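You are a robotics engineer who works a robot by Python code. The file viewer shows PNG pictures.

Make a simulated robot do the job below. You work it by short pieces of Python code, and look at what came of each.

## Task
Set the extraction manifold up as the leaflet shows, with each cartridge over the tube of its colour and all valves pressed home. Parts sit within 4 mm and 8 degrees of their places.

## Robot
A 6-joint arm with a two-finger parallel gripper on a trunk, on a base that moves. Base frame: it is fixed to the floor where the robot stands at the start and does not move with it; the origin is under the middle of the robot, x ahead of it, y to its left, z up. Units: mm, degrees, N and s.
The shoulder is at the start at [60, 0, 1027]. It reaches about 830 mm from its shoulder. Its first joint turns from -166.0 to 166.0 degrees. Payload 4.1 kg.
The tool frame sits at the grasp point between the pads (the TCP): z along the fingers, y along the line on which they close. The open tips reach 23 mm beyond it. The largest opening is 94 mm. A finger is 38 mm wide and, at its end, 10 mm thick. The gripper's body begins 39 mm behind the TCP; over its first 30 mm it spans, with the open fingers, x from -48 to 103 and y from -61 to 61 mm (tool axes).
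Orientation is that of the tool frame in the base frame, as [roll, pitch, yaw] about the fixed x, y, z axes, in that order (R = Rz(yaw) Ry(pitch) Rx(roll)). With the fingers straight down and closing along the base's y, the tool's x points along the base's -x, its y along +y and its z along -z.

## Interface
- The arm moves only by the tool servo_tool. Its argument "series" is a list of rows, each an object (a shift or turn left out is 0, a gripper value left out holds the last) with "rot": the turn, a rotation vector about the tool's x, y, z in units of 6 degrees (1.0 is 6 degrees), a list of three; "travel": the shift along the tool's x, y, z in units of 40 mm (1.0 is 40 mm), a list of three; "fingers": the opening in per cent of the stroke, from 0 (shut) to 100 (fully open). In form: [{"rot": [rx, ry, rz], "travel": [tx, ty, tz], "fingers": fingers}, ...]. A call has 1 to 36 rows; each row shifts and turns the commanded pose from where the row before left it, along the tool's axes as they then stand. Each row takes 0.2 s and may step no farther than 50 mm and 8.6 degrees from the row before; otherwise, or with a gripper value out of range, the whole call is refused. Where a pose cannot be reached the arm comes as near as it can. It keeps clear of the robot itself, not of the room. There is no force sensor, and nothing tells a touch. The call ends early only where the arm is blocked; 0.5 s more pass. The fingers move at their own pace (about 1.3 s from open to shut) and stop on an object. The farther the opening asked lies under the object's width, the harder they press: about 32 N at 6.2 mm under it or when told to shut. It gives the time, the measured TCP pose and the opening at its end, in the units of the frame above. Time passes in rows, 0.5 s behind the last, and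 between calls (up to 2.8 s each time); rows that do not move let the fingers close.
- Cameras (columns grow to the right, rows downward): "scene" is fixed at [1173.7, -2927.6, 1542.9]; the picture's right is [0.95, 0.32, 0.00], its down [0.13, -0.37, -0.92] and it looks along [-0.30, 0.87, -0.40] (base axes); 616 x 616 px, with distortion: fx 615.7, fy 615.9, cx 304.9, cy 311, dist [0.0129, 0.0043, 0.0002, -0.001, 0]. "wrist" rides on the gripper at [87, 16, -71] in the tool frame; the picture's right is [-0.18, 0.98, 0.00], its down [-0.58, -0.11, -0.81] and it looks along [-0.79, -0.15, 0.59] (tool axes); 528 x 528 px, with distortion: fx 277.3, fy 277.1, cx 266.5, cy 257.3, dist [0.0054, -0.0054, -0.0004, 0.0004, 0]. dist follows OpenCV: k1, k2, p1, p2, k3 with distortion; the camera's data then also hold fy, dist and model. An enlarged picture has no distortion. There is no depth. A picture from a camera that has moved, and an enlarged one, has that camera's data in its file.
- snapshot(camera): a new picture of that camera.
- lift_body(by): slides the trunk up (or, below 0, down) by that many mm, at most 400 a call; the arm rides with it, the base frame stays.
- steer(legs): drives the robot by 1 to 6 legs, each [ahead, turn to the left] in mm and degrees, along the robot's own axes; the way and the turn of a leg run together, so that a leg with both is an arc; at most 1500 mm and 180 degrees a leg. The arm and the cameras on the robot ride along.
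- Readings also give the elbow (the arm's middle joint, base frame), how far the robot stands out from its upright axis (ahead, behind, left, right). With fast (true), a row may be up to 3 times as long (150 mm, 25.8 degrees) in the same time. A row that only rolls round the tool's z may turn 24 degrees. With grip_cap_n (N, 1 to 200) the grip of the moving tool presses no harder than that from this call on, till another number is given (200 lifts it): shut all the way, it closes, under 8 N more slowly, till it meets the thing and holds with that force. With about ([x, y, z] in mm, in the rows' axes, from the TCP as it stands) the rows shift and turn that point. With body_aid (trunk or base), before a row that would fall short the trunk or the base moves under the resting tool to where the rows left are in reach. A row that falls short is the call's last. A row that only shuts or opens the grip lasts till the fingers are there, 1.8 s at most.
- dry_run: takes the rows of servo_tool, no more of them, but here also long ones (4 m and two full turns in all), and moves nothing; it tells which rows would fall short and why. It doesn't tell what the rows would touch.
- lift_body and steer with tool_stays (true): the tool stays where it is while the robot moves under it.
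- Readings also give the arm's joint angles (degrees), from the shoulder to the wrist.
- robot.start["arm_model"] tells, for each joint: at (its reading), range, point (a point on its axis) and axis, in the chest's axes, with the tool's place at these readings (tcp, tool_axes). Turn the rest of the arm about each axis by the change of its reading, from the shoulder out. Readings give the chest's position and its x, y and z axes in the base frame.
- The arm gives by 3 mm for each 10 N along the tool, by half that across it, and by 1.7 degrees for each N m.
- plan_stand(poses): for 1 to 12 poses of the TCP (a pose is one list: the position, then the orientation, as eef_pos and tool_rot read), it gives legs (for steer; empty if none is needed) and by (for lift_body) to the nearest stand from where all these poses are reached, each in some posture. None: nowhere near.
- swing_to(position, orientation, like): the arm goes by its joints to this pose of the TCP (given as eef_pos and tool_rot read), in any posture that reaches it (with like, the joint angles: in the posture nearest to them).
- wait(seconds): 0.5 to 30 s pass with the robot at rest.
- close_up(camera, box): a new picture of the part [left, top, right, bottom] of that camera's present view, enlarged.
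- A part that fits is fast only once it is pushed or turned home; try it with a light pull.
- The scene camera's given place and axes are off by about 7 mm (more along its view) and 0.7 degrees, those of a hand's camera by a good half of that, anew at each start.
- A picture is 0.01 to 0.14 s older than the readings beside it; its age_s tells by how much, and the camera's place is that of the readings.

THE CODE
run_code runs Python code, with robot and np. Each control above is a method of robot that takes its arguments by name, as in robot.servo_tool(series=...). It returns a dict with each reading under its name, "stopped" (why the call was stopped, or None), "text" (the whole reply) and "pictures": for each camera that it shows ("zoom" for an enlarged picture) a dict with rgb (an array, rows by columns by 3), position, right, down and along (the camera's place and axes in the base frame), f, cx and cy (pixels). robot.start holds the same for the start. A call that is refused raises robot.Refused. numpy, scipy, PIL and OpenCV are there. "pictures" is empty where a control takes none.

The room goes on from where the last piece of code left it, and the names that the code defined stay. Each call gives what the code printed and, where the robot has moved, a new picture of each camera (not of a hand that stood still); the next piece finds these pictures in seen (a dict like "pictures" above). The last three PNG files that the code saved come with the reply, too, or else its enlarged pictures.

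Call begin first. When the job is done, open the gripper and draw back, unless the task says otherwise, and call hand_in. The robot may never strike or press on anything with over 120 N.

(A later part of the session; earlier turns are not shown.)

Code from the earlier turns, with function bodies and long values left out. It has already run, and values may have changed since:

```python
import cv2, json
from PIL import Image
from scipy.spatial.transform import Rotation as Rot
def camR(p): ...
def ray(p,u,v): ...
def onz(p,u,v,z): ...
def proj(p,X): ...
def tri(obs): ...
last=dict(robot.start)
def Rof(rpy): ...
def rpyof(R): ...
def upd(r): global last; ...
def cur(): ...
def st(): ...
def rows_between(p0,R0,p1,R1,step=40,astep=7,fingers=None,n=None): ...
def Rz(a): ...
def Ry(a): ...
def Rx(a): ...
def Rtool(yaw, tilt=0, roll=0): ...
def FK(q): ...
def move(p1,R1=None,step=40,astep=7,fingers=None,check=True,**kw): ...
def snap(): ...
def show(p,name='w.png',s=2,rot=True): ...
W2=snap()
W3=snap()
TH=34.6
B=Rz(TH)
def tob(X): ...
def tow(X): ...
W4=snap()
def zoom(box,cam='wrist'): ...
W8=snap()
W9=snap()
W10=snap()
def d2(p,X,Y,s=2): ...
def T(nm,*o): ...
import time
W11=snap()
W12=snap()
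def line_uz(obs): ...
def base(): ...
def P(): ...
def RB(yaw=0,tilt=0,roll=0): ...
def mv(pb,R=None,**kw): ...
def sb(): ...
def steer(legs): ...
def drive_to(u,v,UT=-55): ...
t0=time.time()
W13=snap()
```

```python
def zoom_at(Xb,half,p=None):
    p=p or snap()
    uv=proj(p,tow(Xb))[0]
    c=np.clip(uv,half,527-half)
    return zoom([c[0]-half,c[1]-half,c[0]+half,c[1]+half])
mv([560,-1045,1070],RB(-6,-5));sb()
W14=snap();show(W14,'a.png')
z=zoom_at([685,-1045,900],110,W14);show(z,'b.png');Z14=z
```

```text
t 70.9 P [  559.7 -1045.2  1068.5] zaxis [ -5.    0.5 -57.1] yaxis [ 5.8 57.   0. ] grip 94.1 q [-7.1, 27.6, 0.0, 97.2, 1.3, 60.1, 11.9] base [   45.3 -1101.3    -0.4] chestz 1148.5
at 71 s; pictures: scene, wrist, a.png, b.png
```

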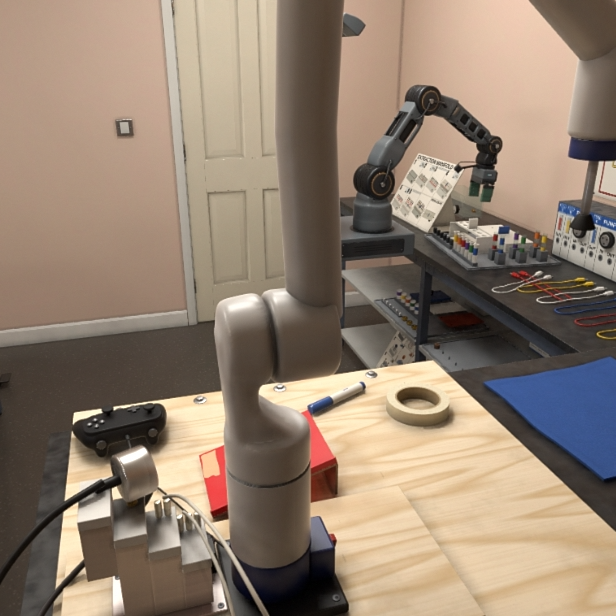

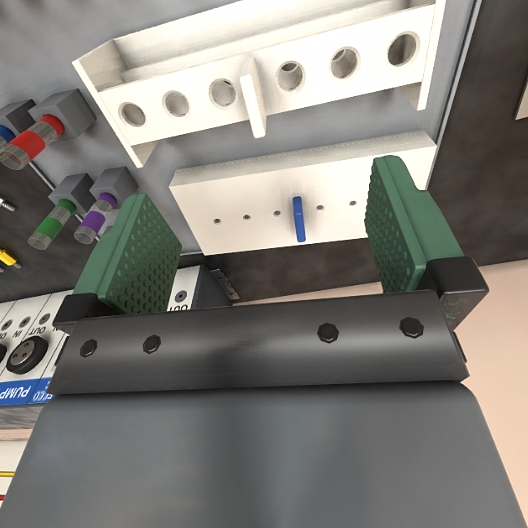

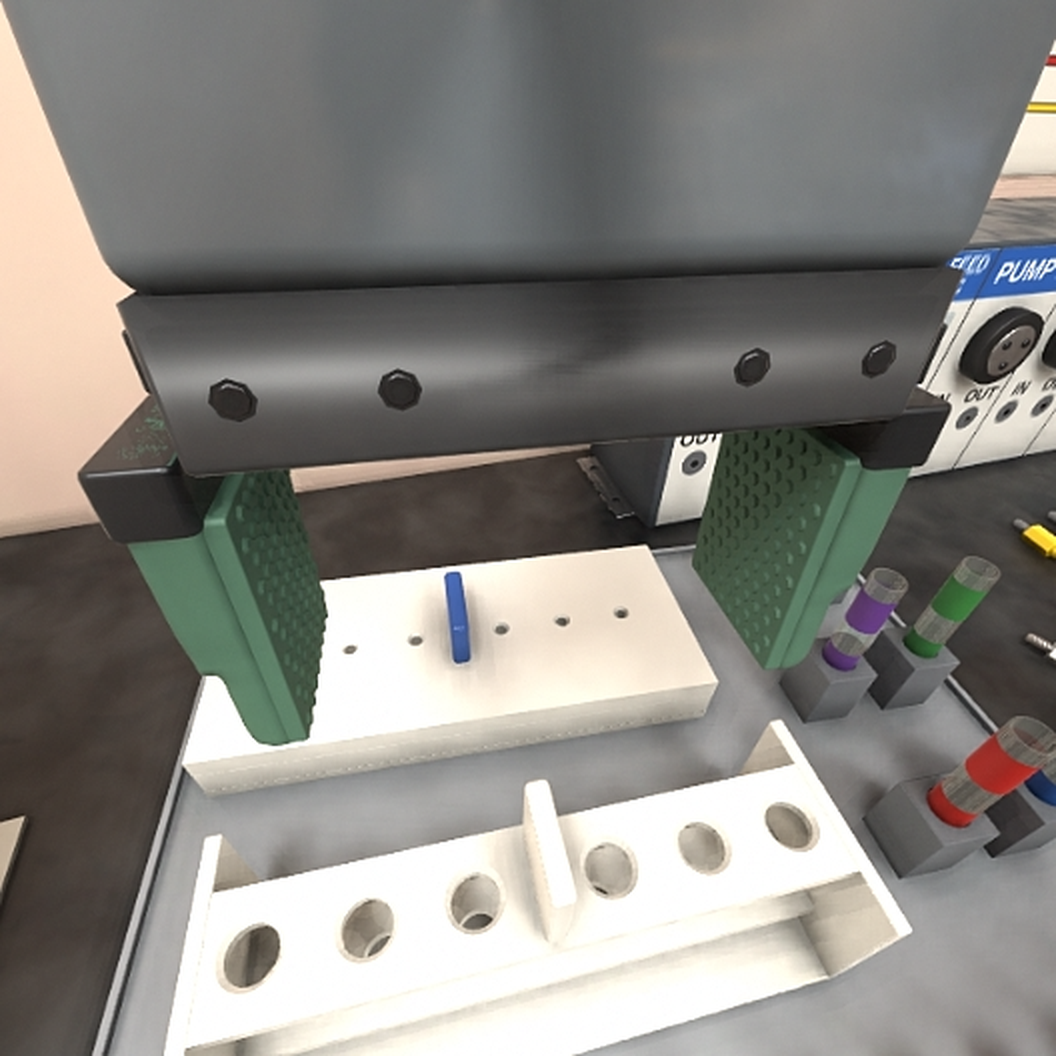

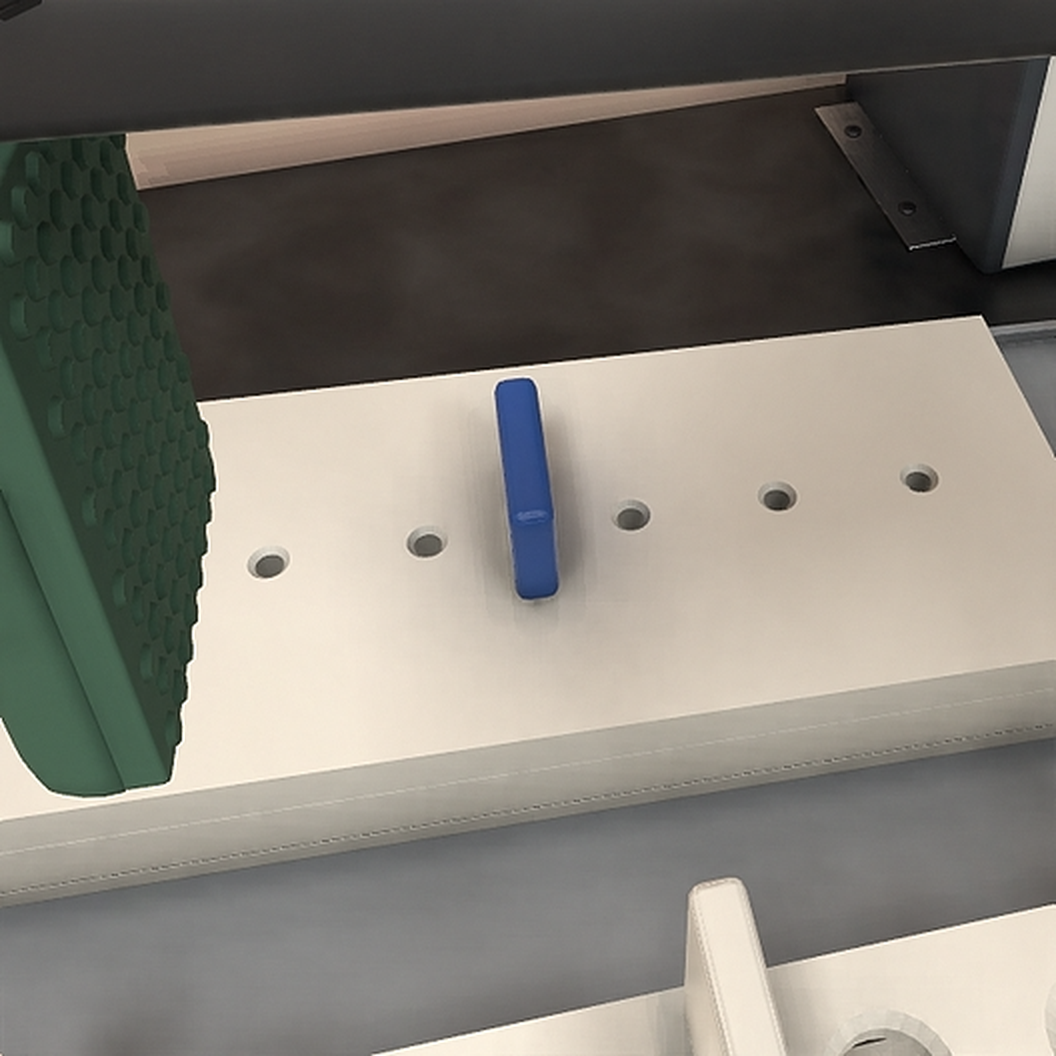

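```python
h1=np.array([696.2,-948.6,899]);h6=np.array([673.7,-1139.3,899])
LH=np.array([h1+(h6-h1)*s/192 for s in (0,36,72,120,156,192)])
gm=np.zeros((528,528),np.uint8)
def gripmask():
    m=np.zeros((528,528),np.uint8)
    for poly in ([(0,527),(0,520),(45,390),(50,320),(62,295),(100,235),(128,192),(148,190),(184,240),(170,308),(380,290),(362,220),(372,155),(402,152),(455,255),(478,255),(492,290),(470,370),(527,490),(527,527)],):
        cv2.fillPoly(m,[np.array(poly,np.int32)],1)
    return cv2.dilate(m,np.ones((15,15),np.uint8))
GM=gripmask()
def vis(p,Xb,m=14):
    uv=proj(p,tow(Xb))[0]
    return m<uv[0]<527-m and m<uv[1]<527-m and GM[int(uv[1]),int(uv[0])]==0
CAL=[]
def calview(pb,R):
    if mv(pb,R) is None: return
    p=snap();zs={}
    for i in range(6):
        if vis(p,LH[i]): zs[i]=zoom_at(LH[i],44,p)
    CAL.append(dict(p=p,zs=zs,pos=np.array(last['eef_pos']),rot=np.array(last['tool_rot'])));print(len(CAL),list(zs),P(),last['joint angles'])
t0=time.time()
for pb,a in [([600,-1045,1050],(-6,-5)),([660,-1045,1030],(-6,0)),([650,-1045,1030],(-6,18)),([630,-1010,1030],(-45,0)),([660,-980,1040],(-85,0)),([670,-1000,1040],(-110,10)),([620,-1060,1100],(-40,10)),([620,-1045,1150],(0,-10)),([630,-1080,1040],(40,0)),([660,-1110,1040],(80,0)),([670,-1110,1060],(105,10)),([600,-1100,1080],(45,15)),([520,-1045,1040],(0,20))]:
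    calview(pb,RB(*a))
print(time.time()-t0)
show(CAL[-1]['p'],'a.png',1)
```

```text
1 [1, 2, 3, 4, 5] [  601.6 -1045.2  1051.2] [-6.6, 35.9, 0.0, 87.0, 1.3, 62.1, 11.9]
2 [0, 1, 2, 3, 4, 5] [  658.8 -1044.1  1030.1] [-6.3, 45.2, 0.0, 74.4, -0.1, 60.4, 11.8]
3 [0, 1, 2, 3, 4, 5] [  650.5 -1044.   1029.6] [-7.8, 35.2, 0.0, 93.8, -7.8, 33.2, 19.1]
4 [0, 1, 2, 3, 4, 5] [  629.9 -1010.8  1030.8] [-10.2, 40.8, 0.0, 82.2, 0.2, 57.1, 55.0]
5 [0, 1, 2, 3, 4, 5] [ 659.7 -979.3 1039.4] [-12.8, 46.6, 0.0, 70.2, -0.1, 63.2, 97.3]
6 [2, 3, 4, 5] [ 670.4 -999.5 1039.9] [-13.0, 51.6, 0.0, 61.5, -8.5, 72.6, 125.7]
7 [2, 3, 4, 5] [  619.2 -1060.3  1099.5] [-7.6, 28.7, 0.0, 90.0, -9.6, 54.7, 52.1]
8 [0, 1, 2, 3, 4, 5] [  619.7 -1045.4  1150.7] [-6.1, 36.8, 0.0, 68.0, 1.3, 85.5, 5.6]
9 [0, 1, 2, 3, 4, 5] [  630.5 -1080.1  1041.8] [-2.7, 38.9, 0.0, 83.6, 0.0, 57.7, -37.8]
10 [0, 1, 2, 3, 4, 5] [  660.4 -1109.2  1038.2] [0.5, 44.2, 0.0, 74.7, 0.0, 61.1, -80.8]
11 [0, 1, 2, 3, 4] [  670.7 -1112.5  1060.9] [3.6, 46.5, 0.0, 67.2, 10.2, 69.8, -112.6]
12 [0, 1, 2, 3, 4, 5] [  599.3 -1099.   1079.2] [3.3, 25.4, 0.0, 99.7, 15.9, 45.9, -59.2]
13 [1, 2, 3, 4, 5] [  520.1 -1044.8  1041. ] [-9.5, 14.7, 0.0, 125.0, -9.0, 21.0, 17.2]
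80.52510190010071
at 91 s; pictures: scene, wrist, a.png
```

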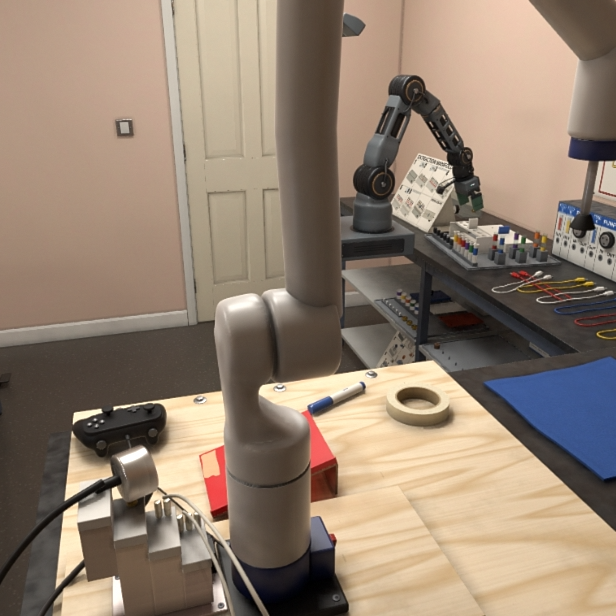

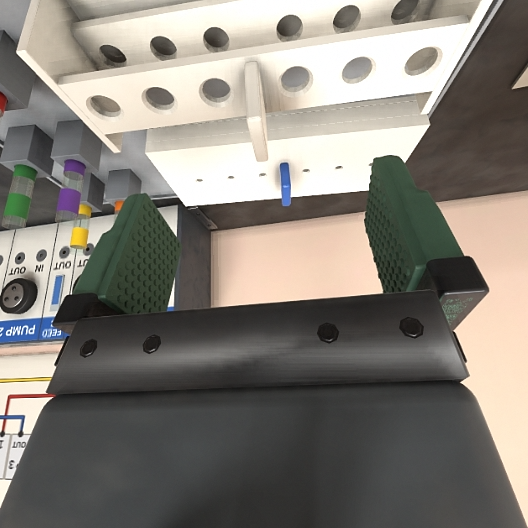

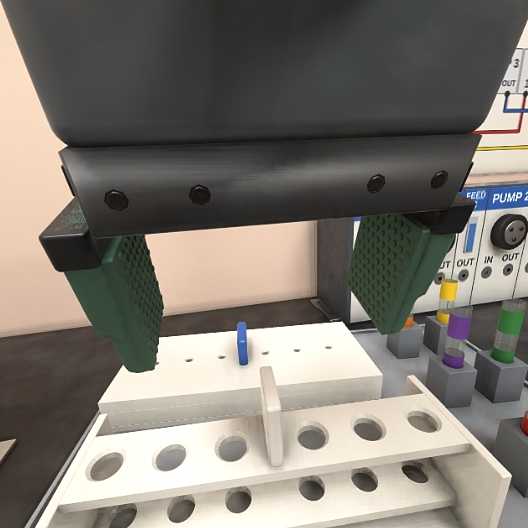

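```python
from scipy.optimize import least_squares
from scipy.ndimage import map_coordinates, gaussian_filter
def rect(p,c,half,res=0.1,z=None,halfv=None):
    # top view in bench axes: up=+u, left=+v
    c=np.array(c,float);z=c[2] if z is None else z
    halfv=halfv or half
    n=int(2*half/res)+1;m=int(2*halfv/res)+1
    uu,vv=np.meshgrid(c[0]+half-np.arange(n)*res,c[1]+halfv-np.arange(m)*res,indexing='ij')
    X=tow(np.stack([uu.ravel(),vv.ravel(),np.full(n*m,z)],1))
    uv=projf(p,X).astype(np.float32)
    return cv2.remap(p['rgb'],uv[:,0].reshape(n,m),uv[:,1].reshape(n,m),cv2.INTER_CUBIC)
def projf(p,X):
    Xc=(np.atleast_2d(X)-p['position'])@camR(p);x=Xc[:,0]/Xc[:,2];y=Xc[:,1]/Xc[:,2]
    d=p.get('dist',None)
    if d is not None:
        r2=x*x+y*y;k=1+d[0]*r2+d[1]*r2*r2
        x,y=x*k+2*d[2]*x*y+d[3]*(r2+2*x*x),y*k+d[2]*(r2+2*y*y)+2*d[3]*x*y
    return np.stack([p['f']*x+p['cx'],p.get('fy',p['f'])*y+p['cy']],1)
def fit_circle(pts,r=None):
    c=pts.mean(0);r0=np.median(np.linalg.norm(pts-c,axis=1))
    if r is None:
        s=least_squares(lambda x:np.linalg.norm(pts-x[:2],axis=1)-x[2],[*c,r0],loss='cauchy',f_scale=0.08);return s.x[:2],s.x[2],np.median(abs(s.fun))
    s=least_squares(lambda x:np.linalg.norm(pts-x,axis=1)-r,c,loss='cauchy',f_scale=0.08);return s.x,r,np.median(abs(s.fun))
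def lidhole(p,c,search=9,res=0.1):
    im=rect(p,c,search+6,res);g=gaussian_filter(im.mean(2),1.)
    gs=gaussian_filter(g,18);k=int(6/res)
    sat=gaussian_filter(im[...,0].astype(float)-im[...,2],18)
    sc=(gs+1000*(sat<0))[k:-k,k:-k];i,j=np.unravel_index(np.argmin(sc),sc.shape);cc=np.array([i+k,j+k],float)
    for it in range(3):
        an=np.linspace(0,2*np.pi,72,endpoint=False);rr=np.arange(2.,6.5,0.05)/res
        pts=[]
        for a in an:
            pr=map_coordinates(g,[cc[0]+rr*np.cos(a),cc[1]+rr*np.sin(a)],order=1,mode='nearest')
            d=np.gradient(pr)
            idx=[q for q in range(1,len(d)-1) if d[q]>=d[q-1] and d[q]>d[q+1] and d[q]>0.7]
            if it>0: idx=[q for q in idx if abs(rr[q]*res-R)<0.6]
            if idx:
                q=idx[-1] if it==0 else max(idx,key=lambda q:d[q]);pts.append((cc+rr[q]*np.array([np.cos(a),np.sin(a)]))*res)
        pts=np.array(pts)
        if len(pts)<10: return None,None,9,im
        m,R,e=fit_circle(pts);cc=m/res
    cv2.circle(im,(int(cc[1]*16),int(cc[0]*16)),int(R/res*16),(255,0,0),1,cv2.LINE_AA,4)
    return np.array([c[0]+search+6-m[0],c[1]+search+6-m[1],c[2]]),R,e,im
OBS=[];tiles=[]
for vi,cv_ in enumerate(CAL):
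    row=[]
    for i in range(6):
        if i in cv_['zs']:
            z=cv_['zs'][i];c,R,e,im=lidhole(z,LH[i])
            row.append(cv2.resize(im,(120,120),interpolation=cv2.INTER_AREA))
            if c is not None:
                OBS.append((vi,i,projf(z,tow(c))[0],R,e));print(vi,i,c-LH[i],round(R,2),round(e,3),end=' | ')
        else: row.append(np.zeros((120,120,3),np.uint8))
    print();tiles.append(np.vstack(row))
Image.fromarray(np.hstack(tiles)).save('a.png')
```

```text
0 1 [ 1.3 -3.5  0. ] 4.79 0.015 | 0 2 [ 1.6 -3.6  0. ] 4.79 0.025 | 0 3 [ 2.  -3.8  0. ] 4.78 0.028 | 0 4 [ 2.3 -3.9  0. ] 4.77 0.028 | 0 5 [ 2.6 -3.9  0. ] 4.75 0.044 | 
1 0 [-1.6 -1.6  0. ] 4.79 0.019 | 1 1 [-1.3 -1.7  0. ] 4.78 0.025 | 1 2 [-2.  -1.5  0. ] 3.61 0.109 | 1 3 [-0.3 -2.   0. ] 4.78 0.022 | 1 4 [ 0.2 -2.   0. ] 4.77 0.024 | 1 5 [ 0.6 -2.1  0. ] 4.76 0.026 | 
2 0 [ 0.4 -0.5  0. ] 4.81 0.037 | 2 1 [ 0.7 -0.9  0. ] 4.8 0.041 | 2 2 [-0.1 -1.3  0. ] 3.27 0.025 | 2 3 [ 1.6 -2.   0. ] 4.58 0.064 | 2 4 [ 0.8 -1.2  0. ] 3.27 0.015 | 2 5 [ 1.3 -1.1  0. ] 3.26 0.013 | 
3 0 [-3.4 -2.3  0. ] 4.8 0.004 | 3 1 [-3.  -2.5  0. ] 4.8 0.003 | 3 2 [-2.6 -2.8  0. ] 4.8 0.005 | 3 3 [-2.  -3.2  0. ] 4.8 0.025 | 3 4 [-1.6 -3.5  0. ] 4.76 0.034 | 3 5 [-1.3 -3.8  0. ] 4.78 0.031 | 
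4 0 [-5.3 -1.   0. ] 4.78 0.02 | 4 1 [-4.9 -1.2  0. ] 4.78 0.022 | 4 2 [-4.4 -1.4  0. ] 4.78 0.022 | 4 3 [ 3.8 -7.9  0. ] 2.87 0.064 | 4 4 [-3.4 -2.3  0. ] 4.79 0.009 | 4 5 [-3.  -2.7  0. ] 4.78 0.034 | 
5 2 [-5.7 -1.9  0. ] 4.8 0.004 | 5 3 [-4.3 -5.9  0. ] 3.95 0.06 | 5 4 [-5.  -3.2  0. ] 4.76 0.035 | 5 5 [-4.6 -4.   0. ] 4.82 0.028 | 
6 3 [ 1.  -3.7  0. ] 4.8 0.007 | 6 4 [ 1.4 -4.1  0. ] 4.81 0.013 | 6 5 [ 1.4 -4.8  0. ] 4.43 0.069 | 
7 0 [ 0.  -1.6  0. ] 4.77 0.026 | 7 1 [ 0.4 -1.8  0. ] 4.77 0.023 | 7 2 [-0.  -1.2  0. ] 3.83 0.104 | 7 3 [ 1.2 -1.9  0. ] 4.77 0.024 | 7 4 [ 1.6 -1.9  0. ] 4.77 0.017 | 7 5 [ 1.9 -2.   0. ] 4.76 0.01 | 
8 0 [1.3 1.4 0. ] 4.81 0.043 | 8 1 [1.5 0.9 0. ] 4.8 0.045 | 8 2 [1.7 0.6 0. ] 4.64 0.056 | 8 3 [ 1.9 -0.1  0. ] 4.8 0.004 | 8 4 [ 2.1 -0.4  0. ] 4.8 0.005 | 8 5 [ 2.3 -0.6  0. ] 4.8 0.003 | 
9 0 [0.6 6.  0. ] 4.82 0.028 | 9 1 [0.9 5.4 0. ] 4.81 0.027 | 9 2 [ 7.1 -2.1  0. ] 4.35 0.076 | 9 3 [1.5 4.1 0. ] 4.81 0.031 | 9 4 [1.8 3.6 0. ] 4.8 0.001 | 9 5 [2.1 3.4 0. ] 4.8 0.005 | 
10 0 [-2.6  5.6  0. ] 4.78 0.025 | 10 1 [-2.2  5.2  0. ] 4.78 0.029 | 10 3 [-1.2  4.4  0. ] 4.77 0.029 | 10 4 [-0.8  4.2  0. ] 4.78 0.024 | 
11 0 [2.8 3.9 0. ] 4.85 0.008 | 11 1 [2.9 3.2 0. ] 4.83 0.027 | 11 2 [1.8 3.7 0. ] 3.12 0.105 | 11 3 [3.4 1.7 0. ] 4.82 0.03 | 11 4 [3.6 1.2 0. ] 4.82 0.032 | 11 5 [3.8 0.8 0. ] 4.81 0.012 | 
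12 1 [ 3.4 -1.1  0. ] 4.85 0.025 | 12 2 [ 3.5 -1.7  0. ] 4.85 0.045 | 12 3 [ 3.6 -2.3  0. ] 4.82 0.031 | 12 4 [ 2.5 -2.4  0. ] 3.53 0.112 | 12 5 [ 2.7 -2.4  0. ] 3.46 0.118 |
at 91 s; pictures: a.png
```

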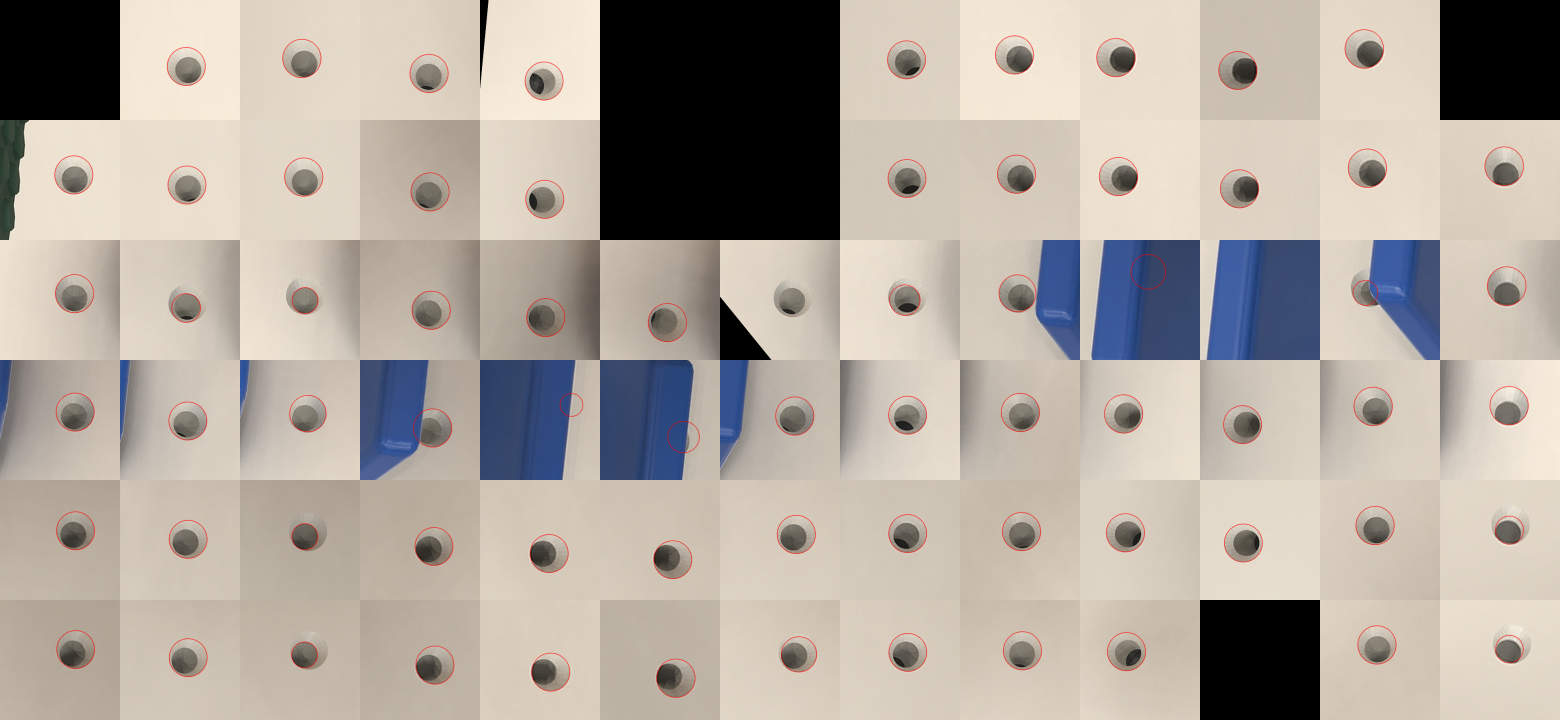

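```python
good=[o for o in OBS if 4.72<o[3]<4.88 and o[4]<0.05]
def corr(p,dl,noise=None,tcp=None):
    q=dict(p);R=camR(p);pos=np.array(p['position'],float)+R@dl[:3];R=R@Rot.from_rotvec(dl[3:6],degrees=True).as_matrix()
    if noise is not None:
        N=Rot.from_rotvec(noise[3:],degrees=True).as_matrix();pos=tcp+noise[:3]+N@(pos-tcp);R=N@R
    q['position']=pos;q['right'],q['down'],q['along']=R.T;return q
nv=len(CAL)
def resid(x,sp,sr,wn=True):
    dl=x[:6];H=x[6:24].reshape(6,3);N=x[24:].reshape(nv,6);out=[]
    for vi,i,uv,R,e in good:
        z=CAL[vi]['zs'][i];q=corr(z,dl,N[vi],CAL[vi]['pos'])
        out+=list((projf(q,tow(H[i]))[0]-uv)/0.4)
    out+=list((N[:,:3]/sp).ravel())+list((N[:,3:]/sr).ravel())+list(dl[:3]/4)+list(dl[3:]/0.5)
    return np.array(out)
x0=np.r_[np.zeros(6),LH.ravel(),np.zeros(6*nv)]
for sp,sr in [(0.3,0.1),(0.5,0.05),(0.2,0.2)]:
    s=least_squares(resid,x0,args=(sp,sr));x=s.x
    C=np.linalg.inv(s.jac.T@s.jac);sd=np.sqrt(np.diag(C))
    with np.printoptions(precision=2):
        print('dl',x[:6],'sd',sd[:6]);H=x[6:24].reshape(6,3);print(H,np.linalg.norm(np.diff(H,axis=0),axis=1),sd[6:9]);N=x[24:].reshape(nv,6);print('N rms',N.std(0),'px rms',np.sqrt(np.mean(s.fun[:2*len(good)]**2))*.4)
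# nominal mount
for c in CAL[:4]:
    R=Rof(c['rot']);
    with np.printoptions(precision=3): print(R.T@(c['p']['position']-c['pos']),(R.T@camR(c['p'])).T.ravel())
```

```text
dl [ 1.9   0.16 -1.61  0.44  0.27 -0.66] sd [0.45 0.7  0.6  0.06 0.13 0.11]
[[  691.8   -947.62   899.67]
 [  688.34  -983.47   899.8 ]
 [  684.94 -1019.34   899.82]
 [  680.36 -1067.06   899.94]
 [  676.94 -1102.89   900.01]
 [  673.54 -1138.77   899.94]] [36.02 36.03 47.94 36.   36.04] [0.32 0.3  0.83]
N rms [0.37 0.32 0.31 0.07 0.08 0.04] px rms 0.14307220351334562
dl [ 1.89  0.   -1.71  0.4   0.22 -0.53] sd [0.45 0.86 0.78 0.06 0.13 0.11]
[[  692.03  -947.65   899.8 ]
 [  688.49  -983.5    899.91]
 [  685.01 -1019.35   899.91]
 [  680.34 -1067.09   899.97]
 [  676.83 -1102.92   900.03]
 [  673.34 -1138.77   899.97]] [36.03 36.02 47.96 36.   36.02] [0.34 0.4  1.03]
N rms [0.58 0.41 0.41 0.02 0.02 0.03] px rms 0.11695735614732308
dl [ 1.91 -0.11 -1.21  0.46  0.33 -0.78] sd [0.51 0.71 0.58 0.08 0.17 0.15]
[[  691.57  -947.62   899.18]
 [  688.19  -983.45   899.32]
 [  684.87 -1019.31   899.36]
 [  680.39 -1067.     899.52]
 [  677.05 -1102.83   899.61]
 [  673.75 -1138.7    899.53]] [35.99 36.02 47.9  35.98 36.03] [0.42 0.31 0.85]
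N rms [0.19 0.24 0.25 0.13 0.15 0.06] px rms 0.20380779853943115
[ 86.373  15.424 -69.82 ] [-0.183  0.983 -0.001 -0.579 -0.109 -0.808 -0.794 -0.147  0.589]
[ 86.722  16.285 -70.529] [-0.183  0.983  0.001 -0.582 -0.108 -0.806 -0.792 -0.148  0.592]
[ 86.131  16.476 -72.37 ] [-0.181  0.983  0.001 -0.583 -0.107 -0.806 -0.792 -0.147  0.592]
[ 87.859  16.623 -71.394] [-0.183  0.983 -0.001 -0.58  -0.109 -0.807 -0.794 -0.147  0.59 ]
at 91 s; pictures: none, as the robot has not moved
```

```python
s=least_squares(resid,x0,args=(0.4,0.08));DL=s.x[:6].copy();LH=s.x[6:24].reshape(6,3).copy();print(np.round(DL,2).tolist())
def show_r(r):
    p=r['pictures']['wrist'];R=Rof(r['tool_rot'])
    with np.printoptions(precision=3): print(r['t'],r['eef_pos'],r['tool_rot'],p['position'],R.T@(p['position']-np.array(r['eef_pos'])),(R.T@camR(p)).T.ravel())
r=robot.snapshot(camera='wrist');print(r.keys())
print(last['eef_pos'],last['tool_rot'],last['pictures'].keys())
print(r['text'])
for k in range(2):
    r=robot.wait(seconds=0.5);print(r['t'],r['eef_pos'],r['tool_rot'],r['joint angles']);p=snap();print(np.round(p['position'],2).tolist(),p['along'].tolist())
for k in range(3):
    r=robot.servo_tool(series=[{'travel':[0,0,0]}]);print(r['t'],r['eef_pos'],r['tool_rot'],r['joint angles'],r['pictures'].keys());
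    if 'wrist' in r['pictures']: show_r(r)
    p=snap();print(np.round(p['position'],2).tolist(),p['along'].tolist())
upd(r);
```

```text
[1.88, 0.09, -1.69, 0.42, 0.25, -0.6]
dict_keys(['stopped', 'text', 'taken', 'pictures'])
[1021.4, -564.7, 1041.0] [-180.0, 19.9, -145.6] dict_keys([])
taken
91.2 [1021.6, -564.9, 1041.3] [179.9, 19.8, -145.6] [-9.4, 14.7, 0.0, 124.9, -8.7, 21.0, 16.9]
[924.9, -611.6, 1078.3] [0.8647, 0.4128, -0.2859]
91.7 [1021.7, -564.9, 1041.3] [179.9, 19.8, -145.6] [-9.4, 14.7, 0.0, 124.9, -8.7, 21.1, 16.8]
[925.0, -611.6, 1078.3] [0.8646, 0.413, -0.2861]
91.9 [1021.6, -564.9, 1041.3] [179.9, 19.8, -145.6] [-9.4, 14.7, 0.0, 124.9, -8.7, 21.0, 16.8] dict_keys([])
[925.0, -611.6, 1078.3] [0.8646, 0.413, -0.2862]
92.2 [1021.6, -564.9, 1041.3] [179.9, 19.8, -145.6] [-9.4, 14.7, 0.0, 124.9, -8.7, 21.0, 16.8] dict_keys([])
[925.0, -611.6, 1078.3] [0.8645, 0.413, -0.2862]
92.5 [1021.6, -564.9, 1041.3] [179.9, 19.8, -145.6] [-9.4, 14.7, 0.0, 124.9, -8.7, 21.0, 16.8] dict_keys([])
[925.0, -611.6, 1078.3] [0.8645, 0.413, -0.2861]
at 93 s; pictures: scene, wrist
```

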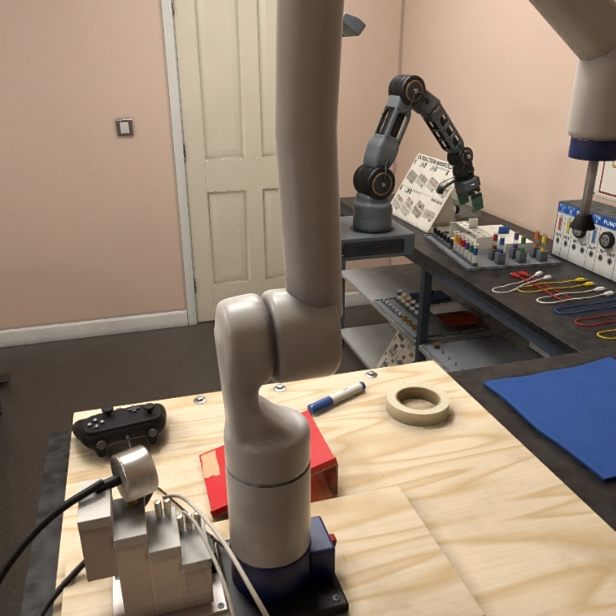

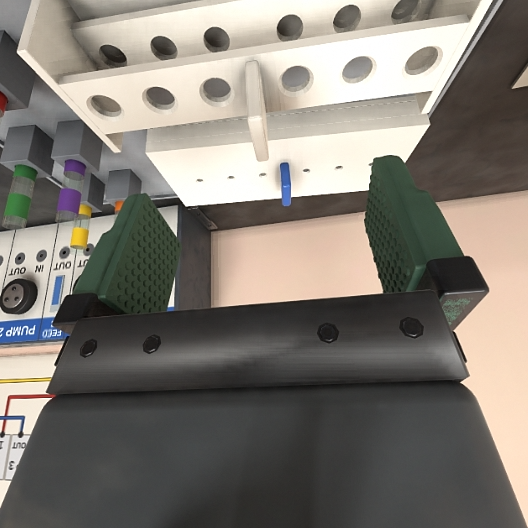

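```python
Mt=np.mean([Rof(c['rot']).T@(c['p']['position']-c['pos']) for c in CAL],0)
MR=Rot.from_matrix([Rof(c['rot']).T@camR(c['p']) for c in CAL]).mean().as_matrix()
with np.printoptions(precision=2):
    print(Mt)
    N=s.x[24:].reshape(nv,6)
    D=[]
    for c,n in zip(CAL,N):
        R=Rof(c['rot']);Rc=camR(c['p'])@MR.T;pc=c['p']['position']-Rc@Mt
        d=np.r_[c['pos']-pc,Rot.from_matrix(R@Rc.T).as_rotvec(degrees=True)];D.append(d);print(d,n)
    D=np.array(D);print([np.corrcoef(D[:,k],N[:,k])[0,1] for k in range(6)],D.std(0))
```

```text
[ 86.65  16.44 -71.32]
[-0.73  0.61  1.33 -0.13  0.1  -0.03] [-1.39  0.21  0.48 -0.01  0.1   0.06]
[ 0.05  0.17  0.85  0.04 -0.03 -0.04] [ 0.39  0.33  0.36  0.07 -0.02 -0.08]
[-0.03 -0.26 -1.07  0.11 -0.02 -0.13] [-0.01 -0.12 -0.08  0.01  0.01 -0.03]
[ 1.   -0.53 -0.19 -0.05  0.11 -0.04] [ 0.64 -0.19 -0.14 -0.02 -0.05  0.05]
[-0.07 -1.12  0.16 -0.04 -0.06 -0.05] [ 0.07 -0.83  0.45 -0.09 -0.02 -0.02]
[-0.94  0.03 -0.81  0.03 -0.01  0.15] [-0.11  0.13 -0.01  0.    0.01  0.01]
[-0.83 -0.62 -1.36  0.09  0.06  0.08] [-0.31 -0.04 -0.33 -0.01  0.06  0.01]
[-1.41 -0.49  0.17  0.08 -0.12  0.02] [ 0.04  0.04  0.44  0.01 -0.02 -0.  ]
[-0.5   0.66  0.82  0.01 -0.13  0.07] [-0.05  0.74 -0.46  0.03 -0.    0.05]
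[-1.35  0.63 -0.81  0.    0.04  0.01] [ 0.24 -0.48 -0.22 -0.08 -0.04  0.04]
[ 1.2   0.34  1.37 -0.06  0.08 -0.07] [ 0.54  0.15  0.18  0.04 -0.05 -0.03]
[-0.53  0.42 -0.91 -0.03 -0.1   0.09] [-0.25  0.14 -0.73 -0.01  0.06 -0.02]
[ 0.13  0.48  0.53 -0.04  0.06 -0.01] [ 0.21 -0.07  0.06  0.   -0.02 -0.03]
[np.float64(0.5110473498086785), np.float64(0.5757368620654025), np.float64(0.563128892407626), np.float64(0.21381303964984474), np.float64(0.005168189924867126), np.float64(0.2880157816052737)] [0.77 0.55 0.9  0.07 0.08 0.07]
at 93 s; pictures: none, as the robot has not moved
```

```python
def avgpose(p,pos,rot):
    R=Rof(rot);Rc=camR(p)@MR.T;pc=p['position']-Rc@Mt
    Ra=Rot.from_matrix([R,Rc]).mean().as_matrix();return (np.array(pos)+pc)/2,Ra
def setpose(p,tp,tR):
    q=dict(p);R=tR@MR;q['position']=tp+tR@Mt+R@DL[:3];R=R@Rot.from_rotvec(DL[3:],degrees=True).as_matrix()
    q['right'],q['down'],q['along']=R.T;q['tp']=tp;q['tR']=tR;return q
def fix(p,pos=None,rot=None):
    if pos is None: pos,rot=last['eef_pos'],last['tool_rot']
    return setpose(p,*avgpose(p,pos,rot))
for c in CAL:
    c['pc']=fix(c['p'],c['pos'],c['rot']);c['zc']={i:fix(z,c['pos'],c['rot']) for i,z in c['zs'].items()}
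def wait(s=0.5): return upd(robot.wait(seconds=s))
def look(): 
    global LP
    LP=fix(snap());return LP
def zat(Xb,half=44):
    uv=projf(LP,tow(Xb))[0];c=np.clip(uv,half,527-half)
    return fix(zoom([c[0]-half,c[1]-half,c[0]+half,c[1]+half]))
def t2b(p,Xt): return tob(np.atleast_2d(Xt)@p['tR'].T+p['tp'])
def b2t(p,Xb): return (tow(np.atleast_2d(Xb))-p['tp'])@p['tR']
def draw(p,polys,name='a.png',s=2,col=(255,0,0),ret=False):
    im=cv2.resize(p['rgb'],None,fx=s,fy=s,interpolation=cv2.INTER_CUBIC)
    for k,pl in enumerate(polys):
        c=col
        if isinstance(pl,tuple): pl,c=pl
        uv=(projf(p,tow(np.atleast_2d(pl)))+.5)*s-.5
        if len(uv)==1: cv2.circle(im,tuple((uv[0]*16).astype(int).tolist()),32,c,1,cv2.LINE_AA,4)
        else: cv2.polylines(im,[(uv*16).astype(np.int32)],False,c,1,cv2.LINE_AA,4)
    im=np.ascontiguousarray(im[::-1,::-1])
    if ret: return im
    Image.fromarray(im).save(name)
def circ(c,r,n=49):
    a=np.linspace(0,2*np.pi,n);return np.array(c)+np.stack([r*np.cos(a),r*np.sin(a),0*a],1)
mv([540,-1060,1020],RB(-3,0));wait();sb()
R1=look()
fing=[t2b(R1,[[19,y,-20],[19,y,23],[-19,y,23],[-19,y,-20]]) for y in (-47,47)]
draw(R1,fing+[circ(h,4.8) for h in LH],'a.png')
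R1z=zat([580,-1050,945],130);show(R1z,'b.png')
```

```text
t 94.1 P [  539.8 -1060.3  1019.5] zaxis [  0.1  -0.2 -57.3] yaxis [ 2.9 57.2 -0.2] grip 94.1 q [-5.8, 26.8, 0.0, 108.4, -0.1, 44.7, 8.5] base [   44.9 -1101.4    -0.4] chestz 1148.5
at 94 s; pictures: scene, wrist, a.png, b.png
```

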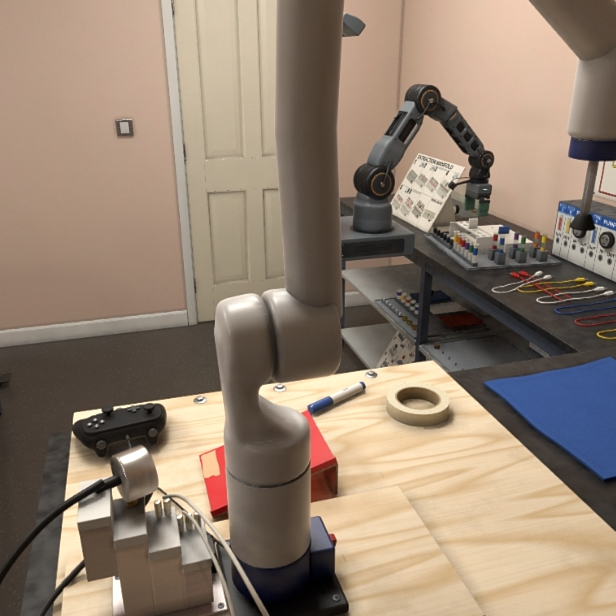

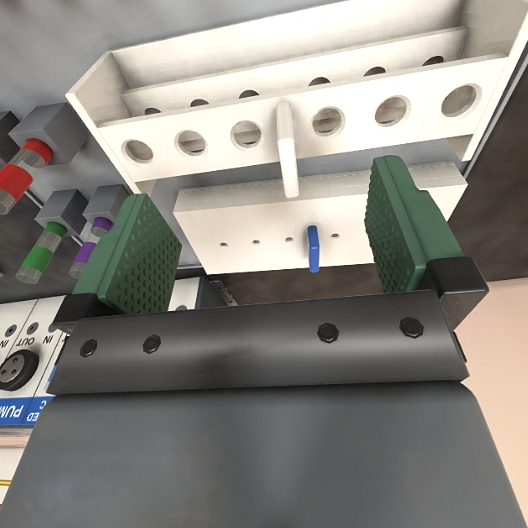

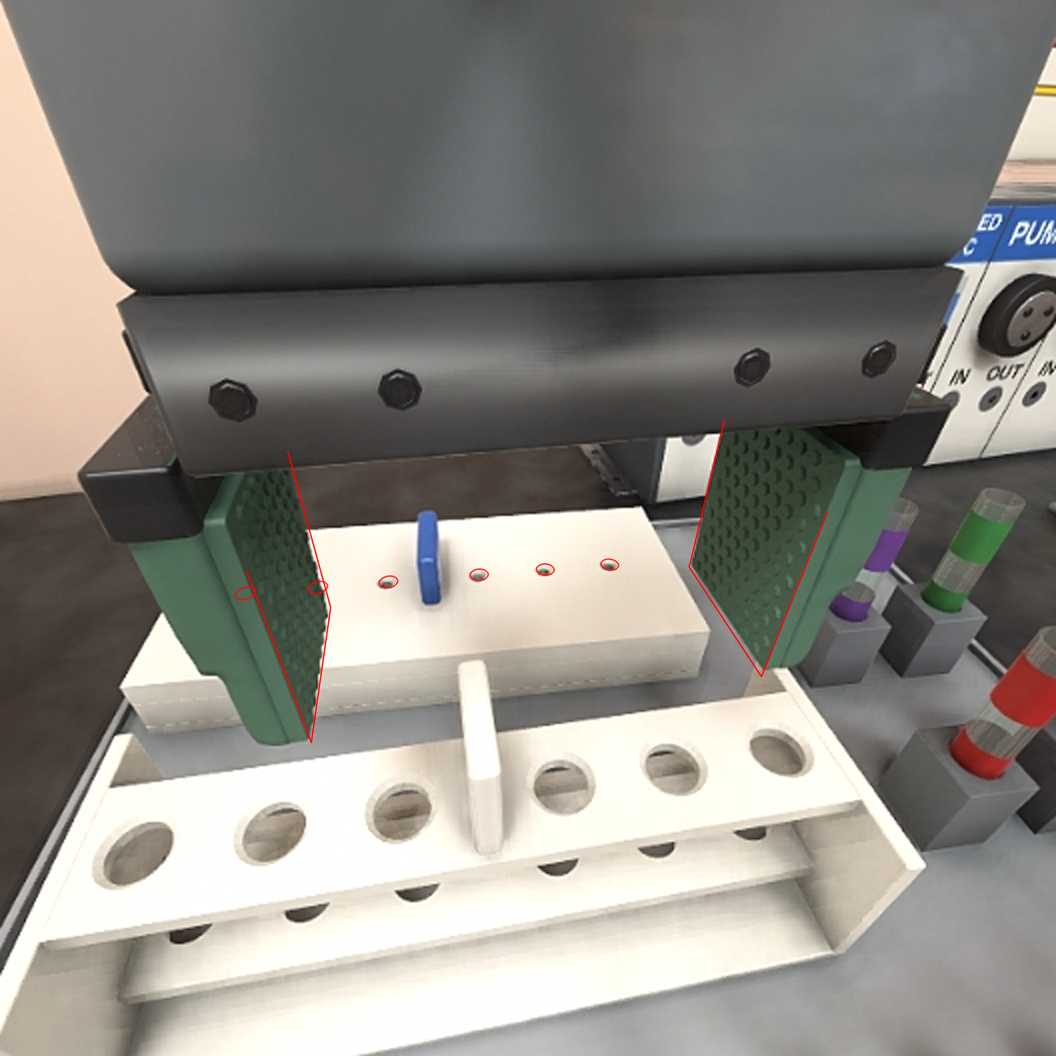

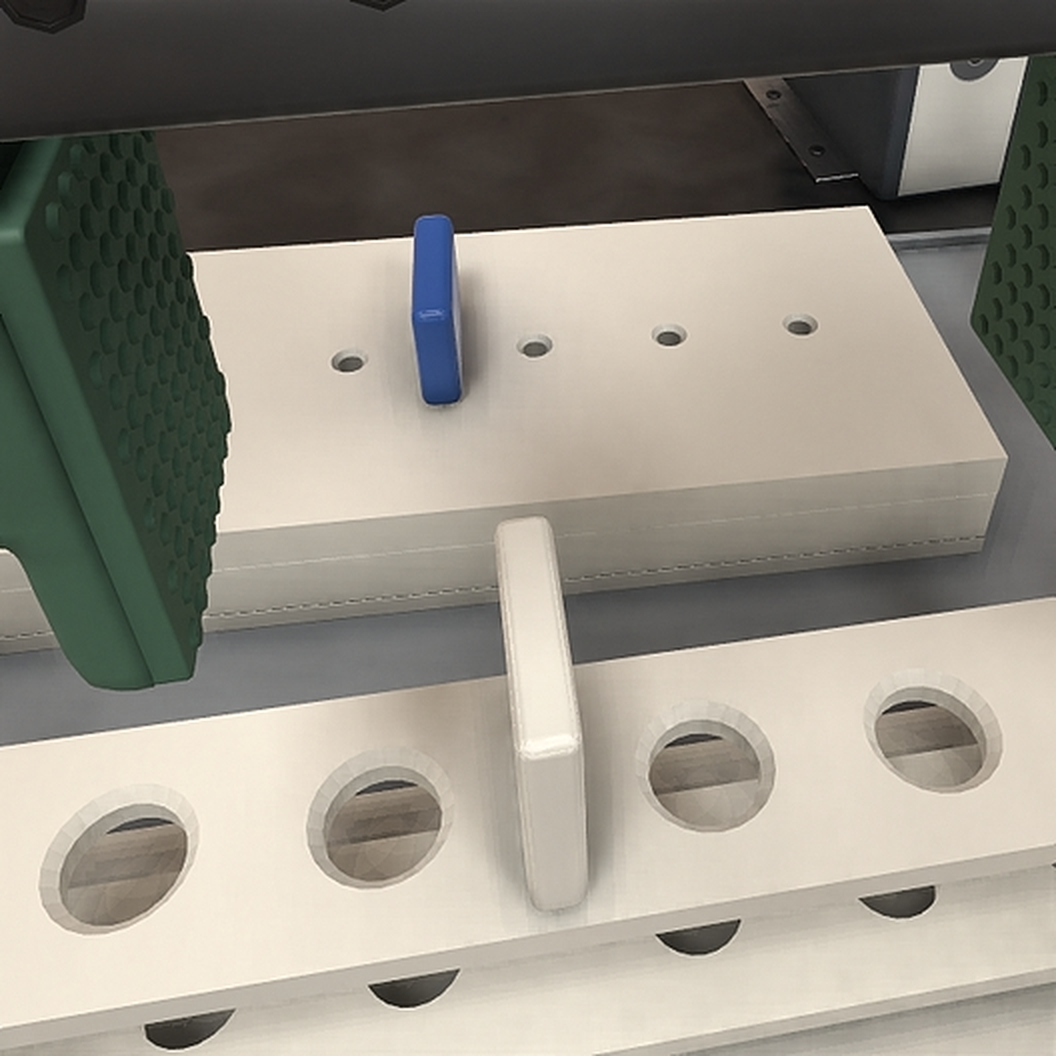

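```python
def fixc(p):
    Rc=camR(p)@MR.T;return setpose(p,p['position']-Rc@Mt,Rc)
c14,c13,c8,c9,c10=map(fixc,(W14,W13,W8,W9,W10));cl=CAL[-1]['pc']
T('rack h0',(R1,134,854),(c14,250,958),(cl,105,466,1),(c8,582,779))
T('rack h5',(R1,780,752),(c14,792,826),(cl,424,420,1),(c8,805,760),(c13,539,716))
T('rack h2',(R1,400,812),(c14,475,903),(cl,232,447,1),(c13,371,735))
T('rack h3',(R1,563,786),(c14,609,869),(cl,312,436,1),(c13,438,727))
T('rack end R front top outer',(R1,923,867),(c14,913,930),(c8,854,797),(c13,579,757))
T('rack end R back top outer',(R1,788,669),(c14,780,720),(c13,558,669),(c8,805,716))
T('rack end L back top outer',(R1,113,736),(c14,207,837),(c8,551,741))
T('rack R front bottom',(R1,845,951),(c14,838,976),(c13,574,808))
T('handle top back',(R1,472,662),(c14,536,782),(cl,266,367,1),(c13,398,673))
T('handle top front',(R1,484,775),(c14,566,900),(cl,272,406,1))
T('lid FR top',(R1,710,630),(c14,718,684),(c9,883,872),(c13,548,653))
T('lid BR top',(R1,641,507),(c14,647,545),(c9,815,743),(c13,533,575))
T('lid FL top',(R1,120,686),(c14,183,765),(c9,546,901))
T('lid FR bot',(R1,700,675),(c14,705,716))
T('lid handle top back',(R1,427,512),(c14,453,573),(c9,692,769),(cl,241,323,1))
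T('tube red top',(c13,658,671),(c8,909,730),(c14,1030,740))
T('tube purple top',(c13,631,594),(c14,888,580),(c8,857,653))
T('tube green top',(c13,691,591),(c14,979,569),(R1,1000,501),(c8,910,648))
T('tube blue top',(c13,729,666),(c8,971,719))
T('tube orange top',(c13,610,540),(c9,932,724))
T('tube yellow top',(c13,660,535),(c9,990,720),(c8,861,594))
T('cart yellow top',(c13,516,849),(c8,843,878))
T('cart green top',(c13,748,828),(c8,1025,863))
T('valve0',(c13,158,917),(c8,541,926))
T('valve5',(c13,452,885),(c8,773,905))
```

```text
rack h0 [ 547.  -950.2  930.1] [0.8 1.3 0.5 1.9]
rack h5 [  533.1 -1141.8   932.1] [0.7 1.5 1.3 1.1 2.2]
rack h2 [  541.2 -1022.6   930.5] [0.8 0.7 1.2 2.2]
rack h3 [  537.8 -1070.4   931.9] [0.6 1.2 1.  2.6]
rack end R front top outer [  494.9 -1160.4   932.2] [0.8 1.  1.  0.8]
rack end R back top outer [  571.3 -1166.3   930.2] [5.6 3.  1.6 2.1]
rack end L back top outer [ 587.9 -932.4  930.7] [0.8 1.  0.4]
rack R front bottom [  493.9 -1161.2   867.7] [0.7 0.8 1.3]
handle top back [  557.3 -1047.6   971.4] [0.7 1.1 0.9 2.1]
handle top front [  523.7 -1045.6   973. ] [0.8 0.9 0.4]
lid FR top [  612.9 -1166.5   901.9] [0.8 0.4 1.9 0.8]
lid BR top [  721.4 -1177.4   901.6] [0.1 0.6 1.3 1.9]
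lid FL top [ 638.7 -906.2  900.1] [1.  0.8 1.5]
lid FR bot [  613.3 -1168.4   869.7] [0.3 0.3]
lid handle top back [  704.  -1044.5   926.9] [0.9 0.8 0.6 0.4]
tube red top [  528.5 -1224.6   963.8] [1.  3.4 2.4]
tube purple top [  608.4 -1233.3   965.4] [0.7 2.  2.1]
tube green top [  604.  -1284.6   965.1] [1.2 0.8 0.5 1. ]
tube blue top [  525.2 -1277.6   964.5] [1.3 1.3]
tube orange top [  689.7 -1243.6   960.1] [1.1 1.1]
tube yellow top [  682.3 -1289.7   964.8] [0.9 1.2 0.4]
cart yellow top [  439.5 -1107.2   943.3] [0.5 0.5]
cart green top [  426.1 -1243.3   941.9] [0.4 0.4]
valve0 [ 460.6 -897.9  900.7] [0.9 0.9]
valve5 [  443.7 -1068.5   903.9] [0.5 0.5]
at 94 s; pictures: none, as the robot has not moved
```

```python
def tuck(z=1200,tilt=0,yaw=0):
    u,v,h=base();return mv([u+330,v,z],RB(yaw,tilt))
mv([500,-1080,1150],RB(0,0));tuck();drive_to(48,-560);sb()
mv([560,-560,1260],RB(0,0));mv([690,-560,1215],RB(0,8));wait();sb()
K1=look();show(K1)
```

```text
base [  48.6 -560.9    0.4]
t 111.0 P [ 379.4 -558.4 1200.4] zaxis [  0.2  -0.2 -57.3] yaxis [-1.2 57.3 -0.2] grip 94.1 q [-0.1, -17.4, 0.0, 127.1, -0.2, 70.1, -0.6] base [  48.6 -560.9    0.4] chestz 1148.6
t 114.1 P [ 689.5 -559.1 1214.3] zaxis [  8.2   0.2 -56.7] yaxis [ 0.2 57.3  0.2] grip 94.1 q [0.3, 37.1, 0.0, 56.5, 0.1, 78.3, 0.3] base [  49.  -560.9    0.4] chestz 1148.6
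at 114 s; pictures: scene, wrist, w.png
```

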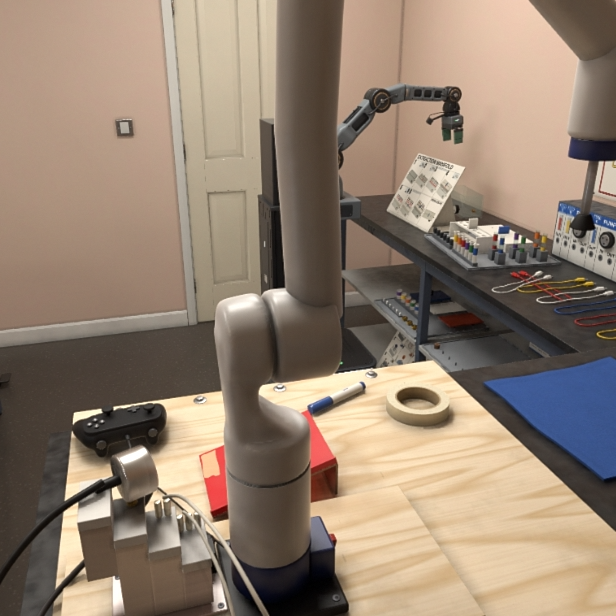

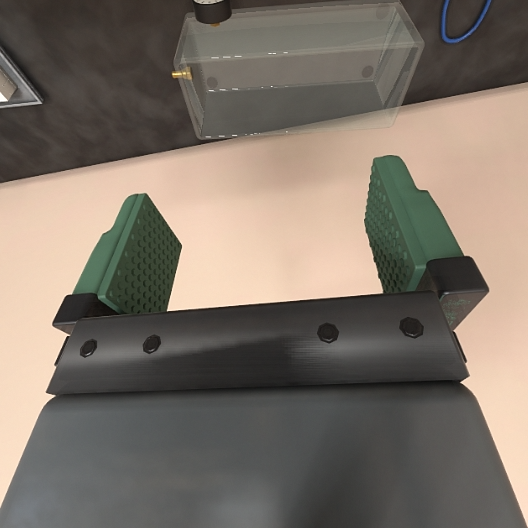

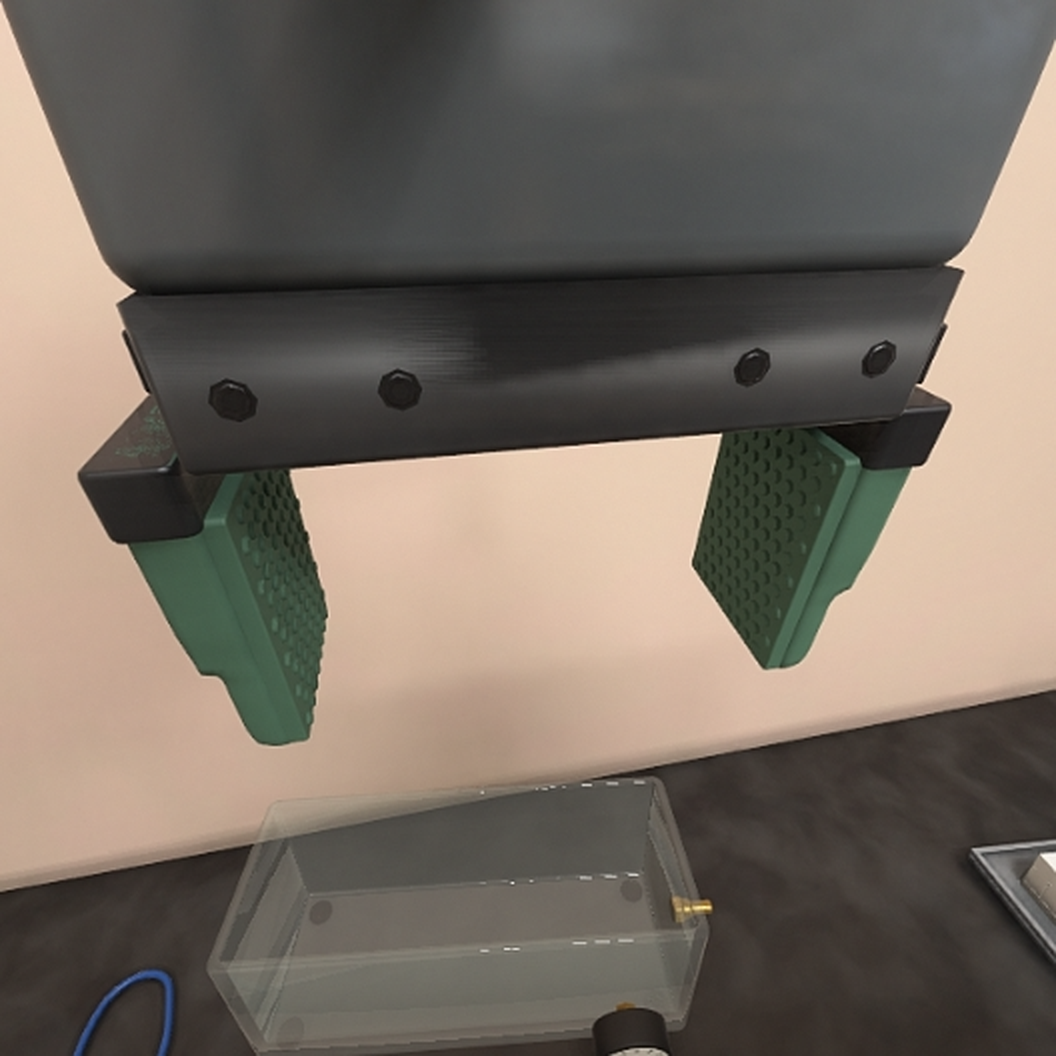

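```python
K1z=zat([770,-550,940],135);show(K1z,'a.png')
mv([675,-690,1205],RB(70,0));wait();sb()
K2=look();show(K2,'b.png')
mv([675,-440,1205],RB(-80,0));wait();sb()
K3=look();show(K3,'c.png')
```

```text
t 117.2 P [ 674.9 -690.5 1205.7] zaxis [ -0.4  -0.1 -57.3] yaxis [-53.8  19.6   0.3] grip 94.1 q [13.3, 44.8, 0.0, 44.9, -0.2, 90.7, -82.9] base [  48.9 -561.     0.4] chestz 1148.6
t 122.4 P [ 675.  -440.1 1205.1] zaxis [  0.5   0.4 -57.3] yaxis [56.5  9.7  0.6] grip 94.1 q [-11.6, 43.0, 0.0, 47.9, 0.2, 88.6, 92.1] base [  49.  -560.9    0.4] chestz 1148.6
at 122 s; pictures: scene, wrist, a.png, b.png, c.png
```

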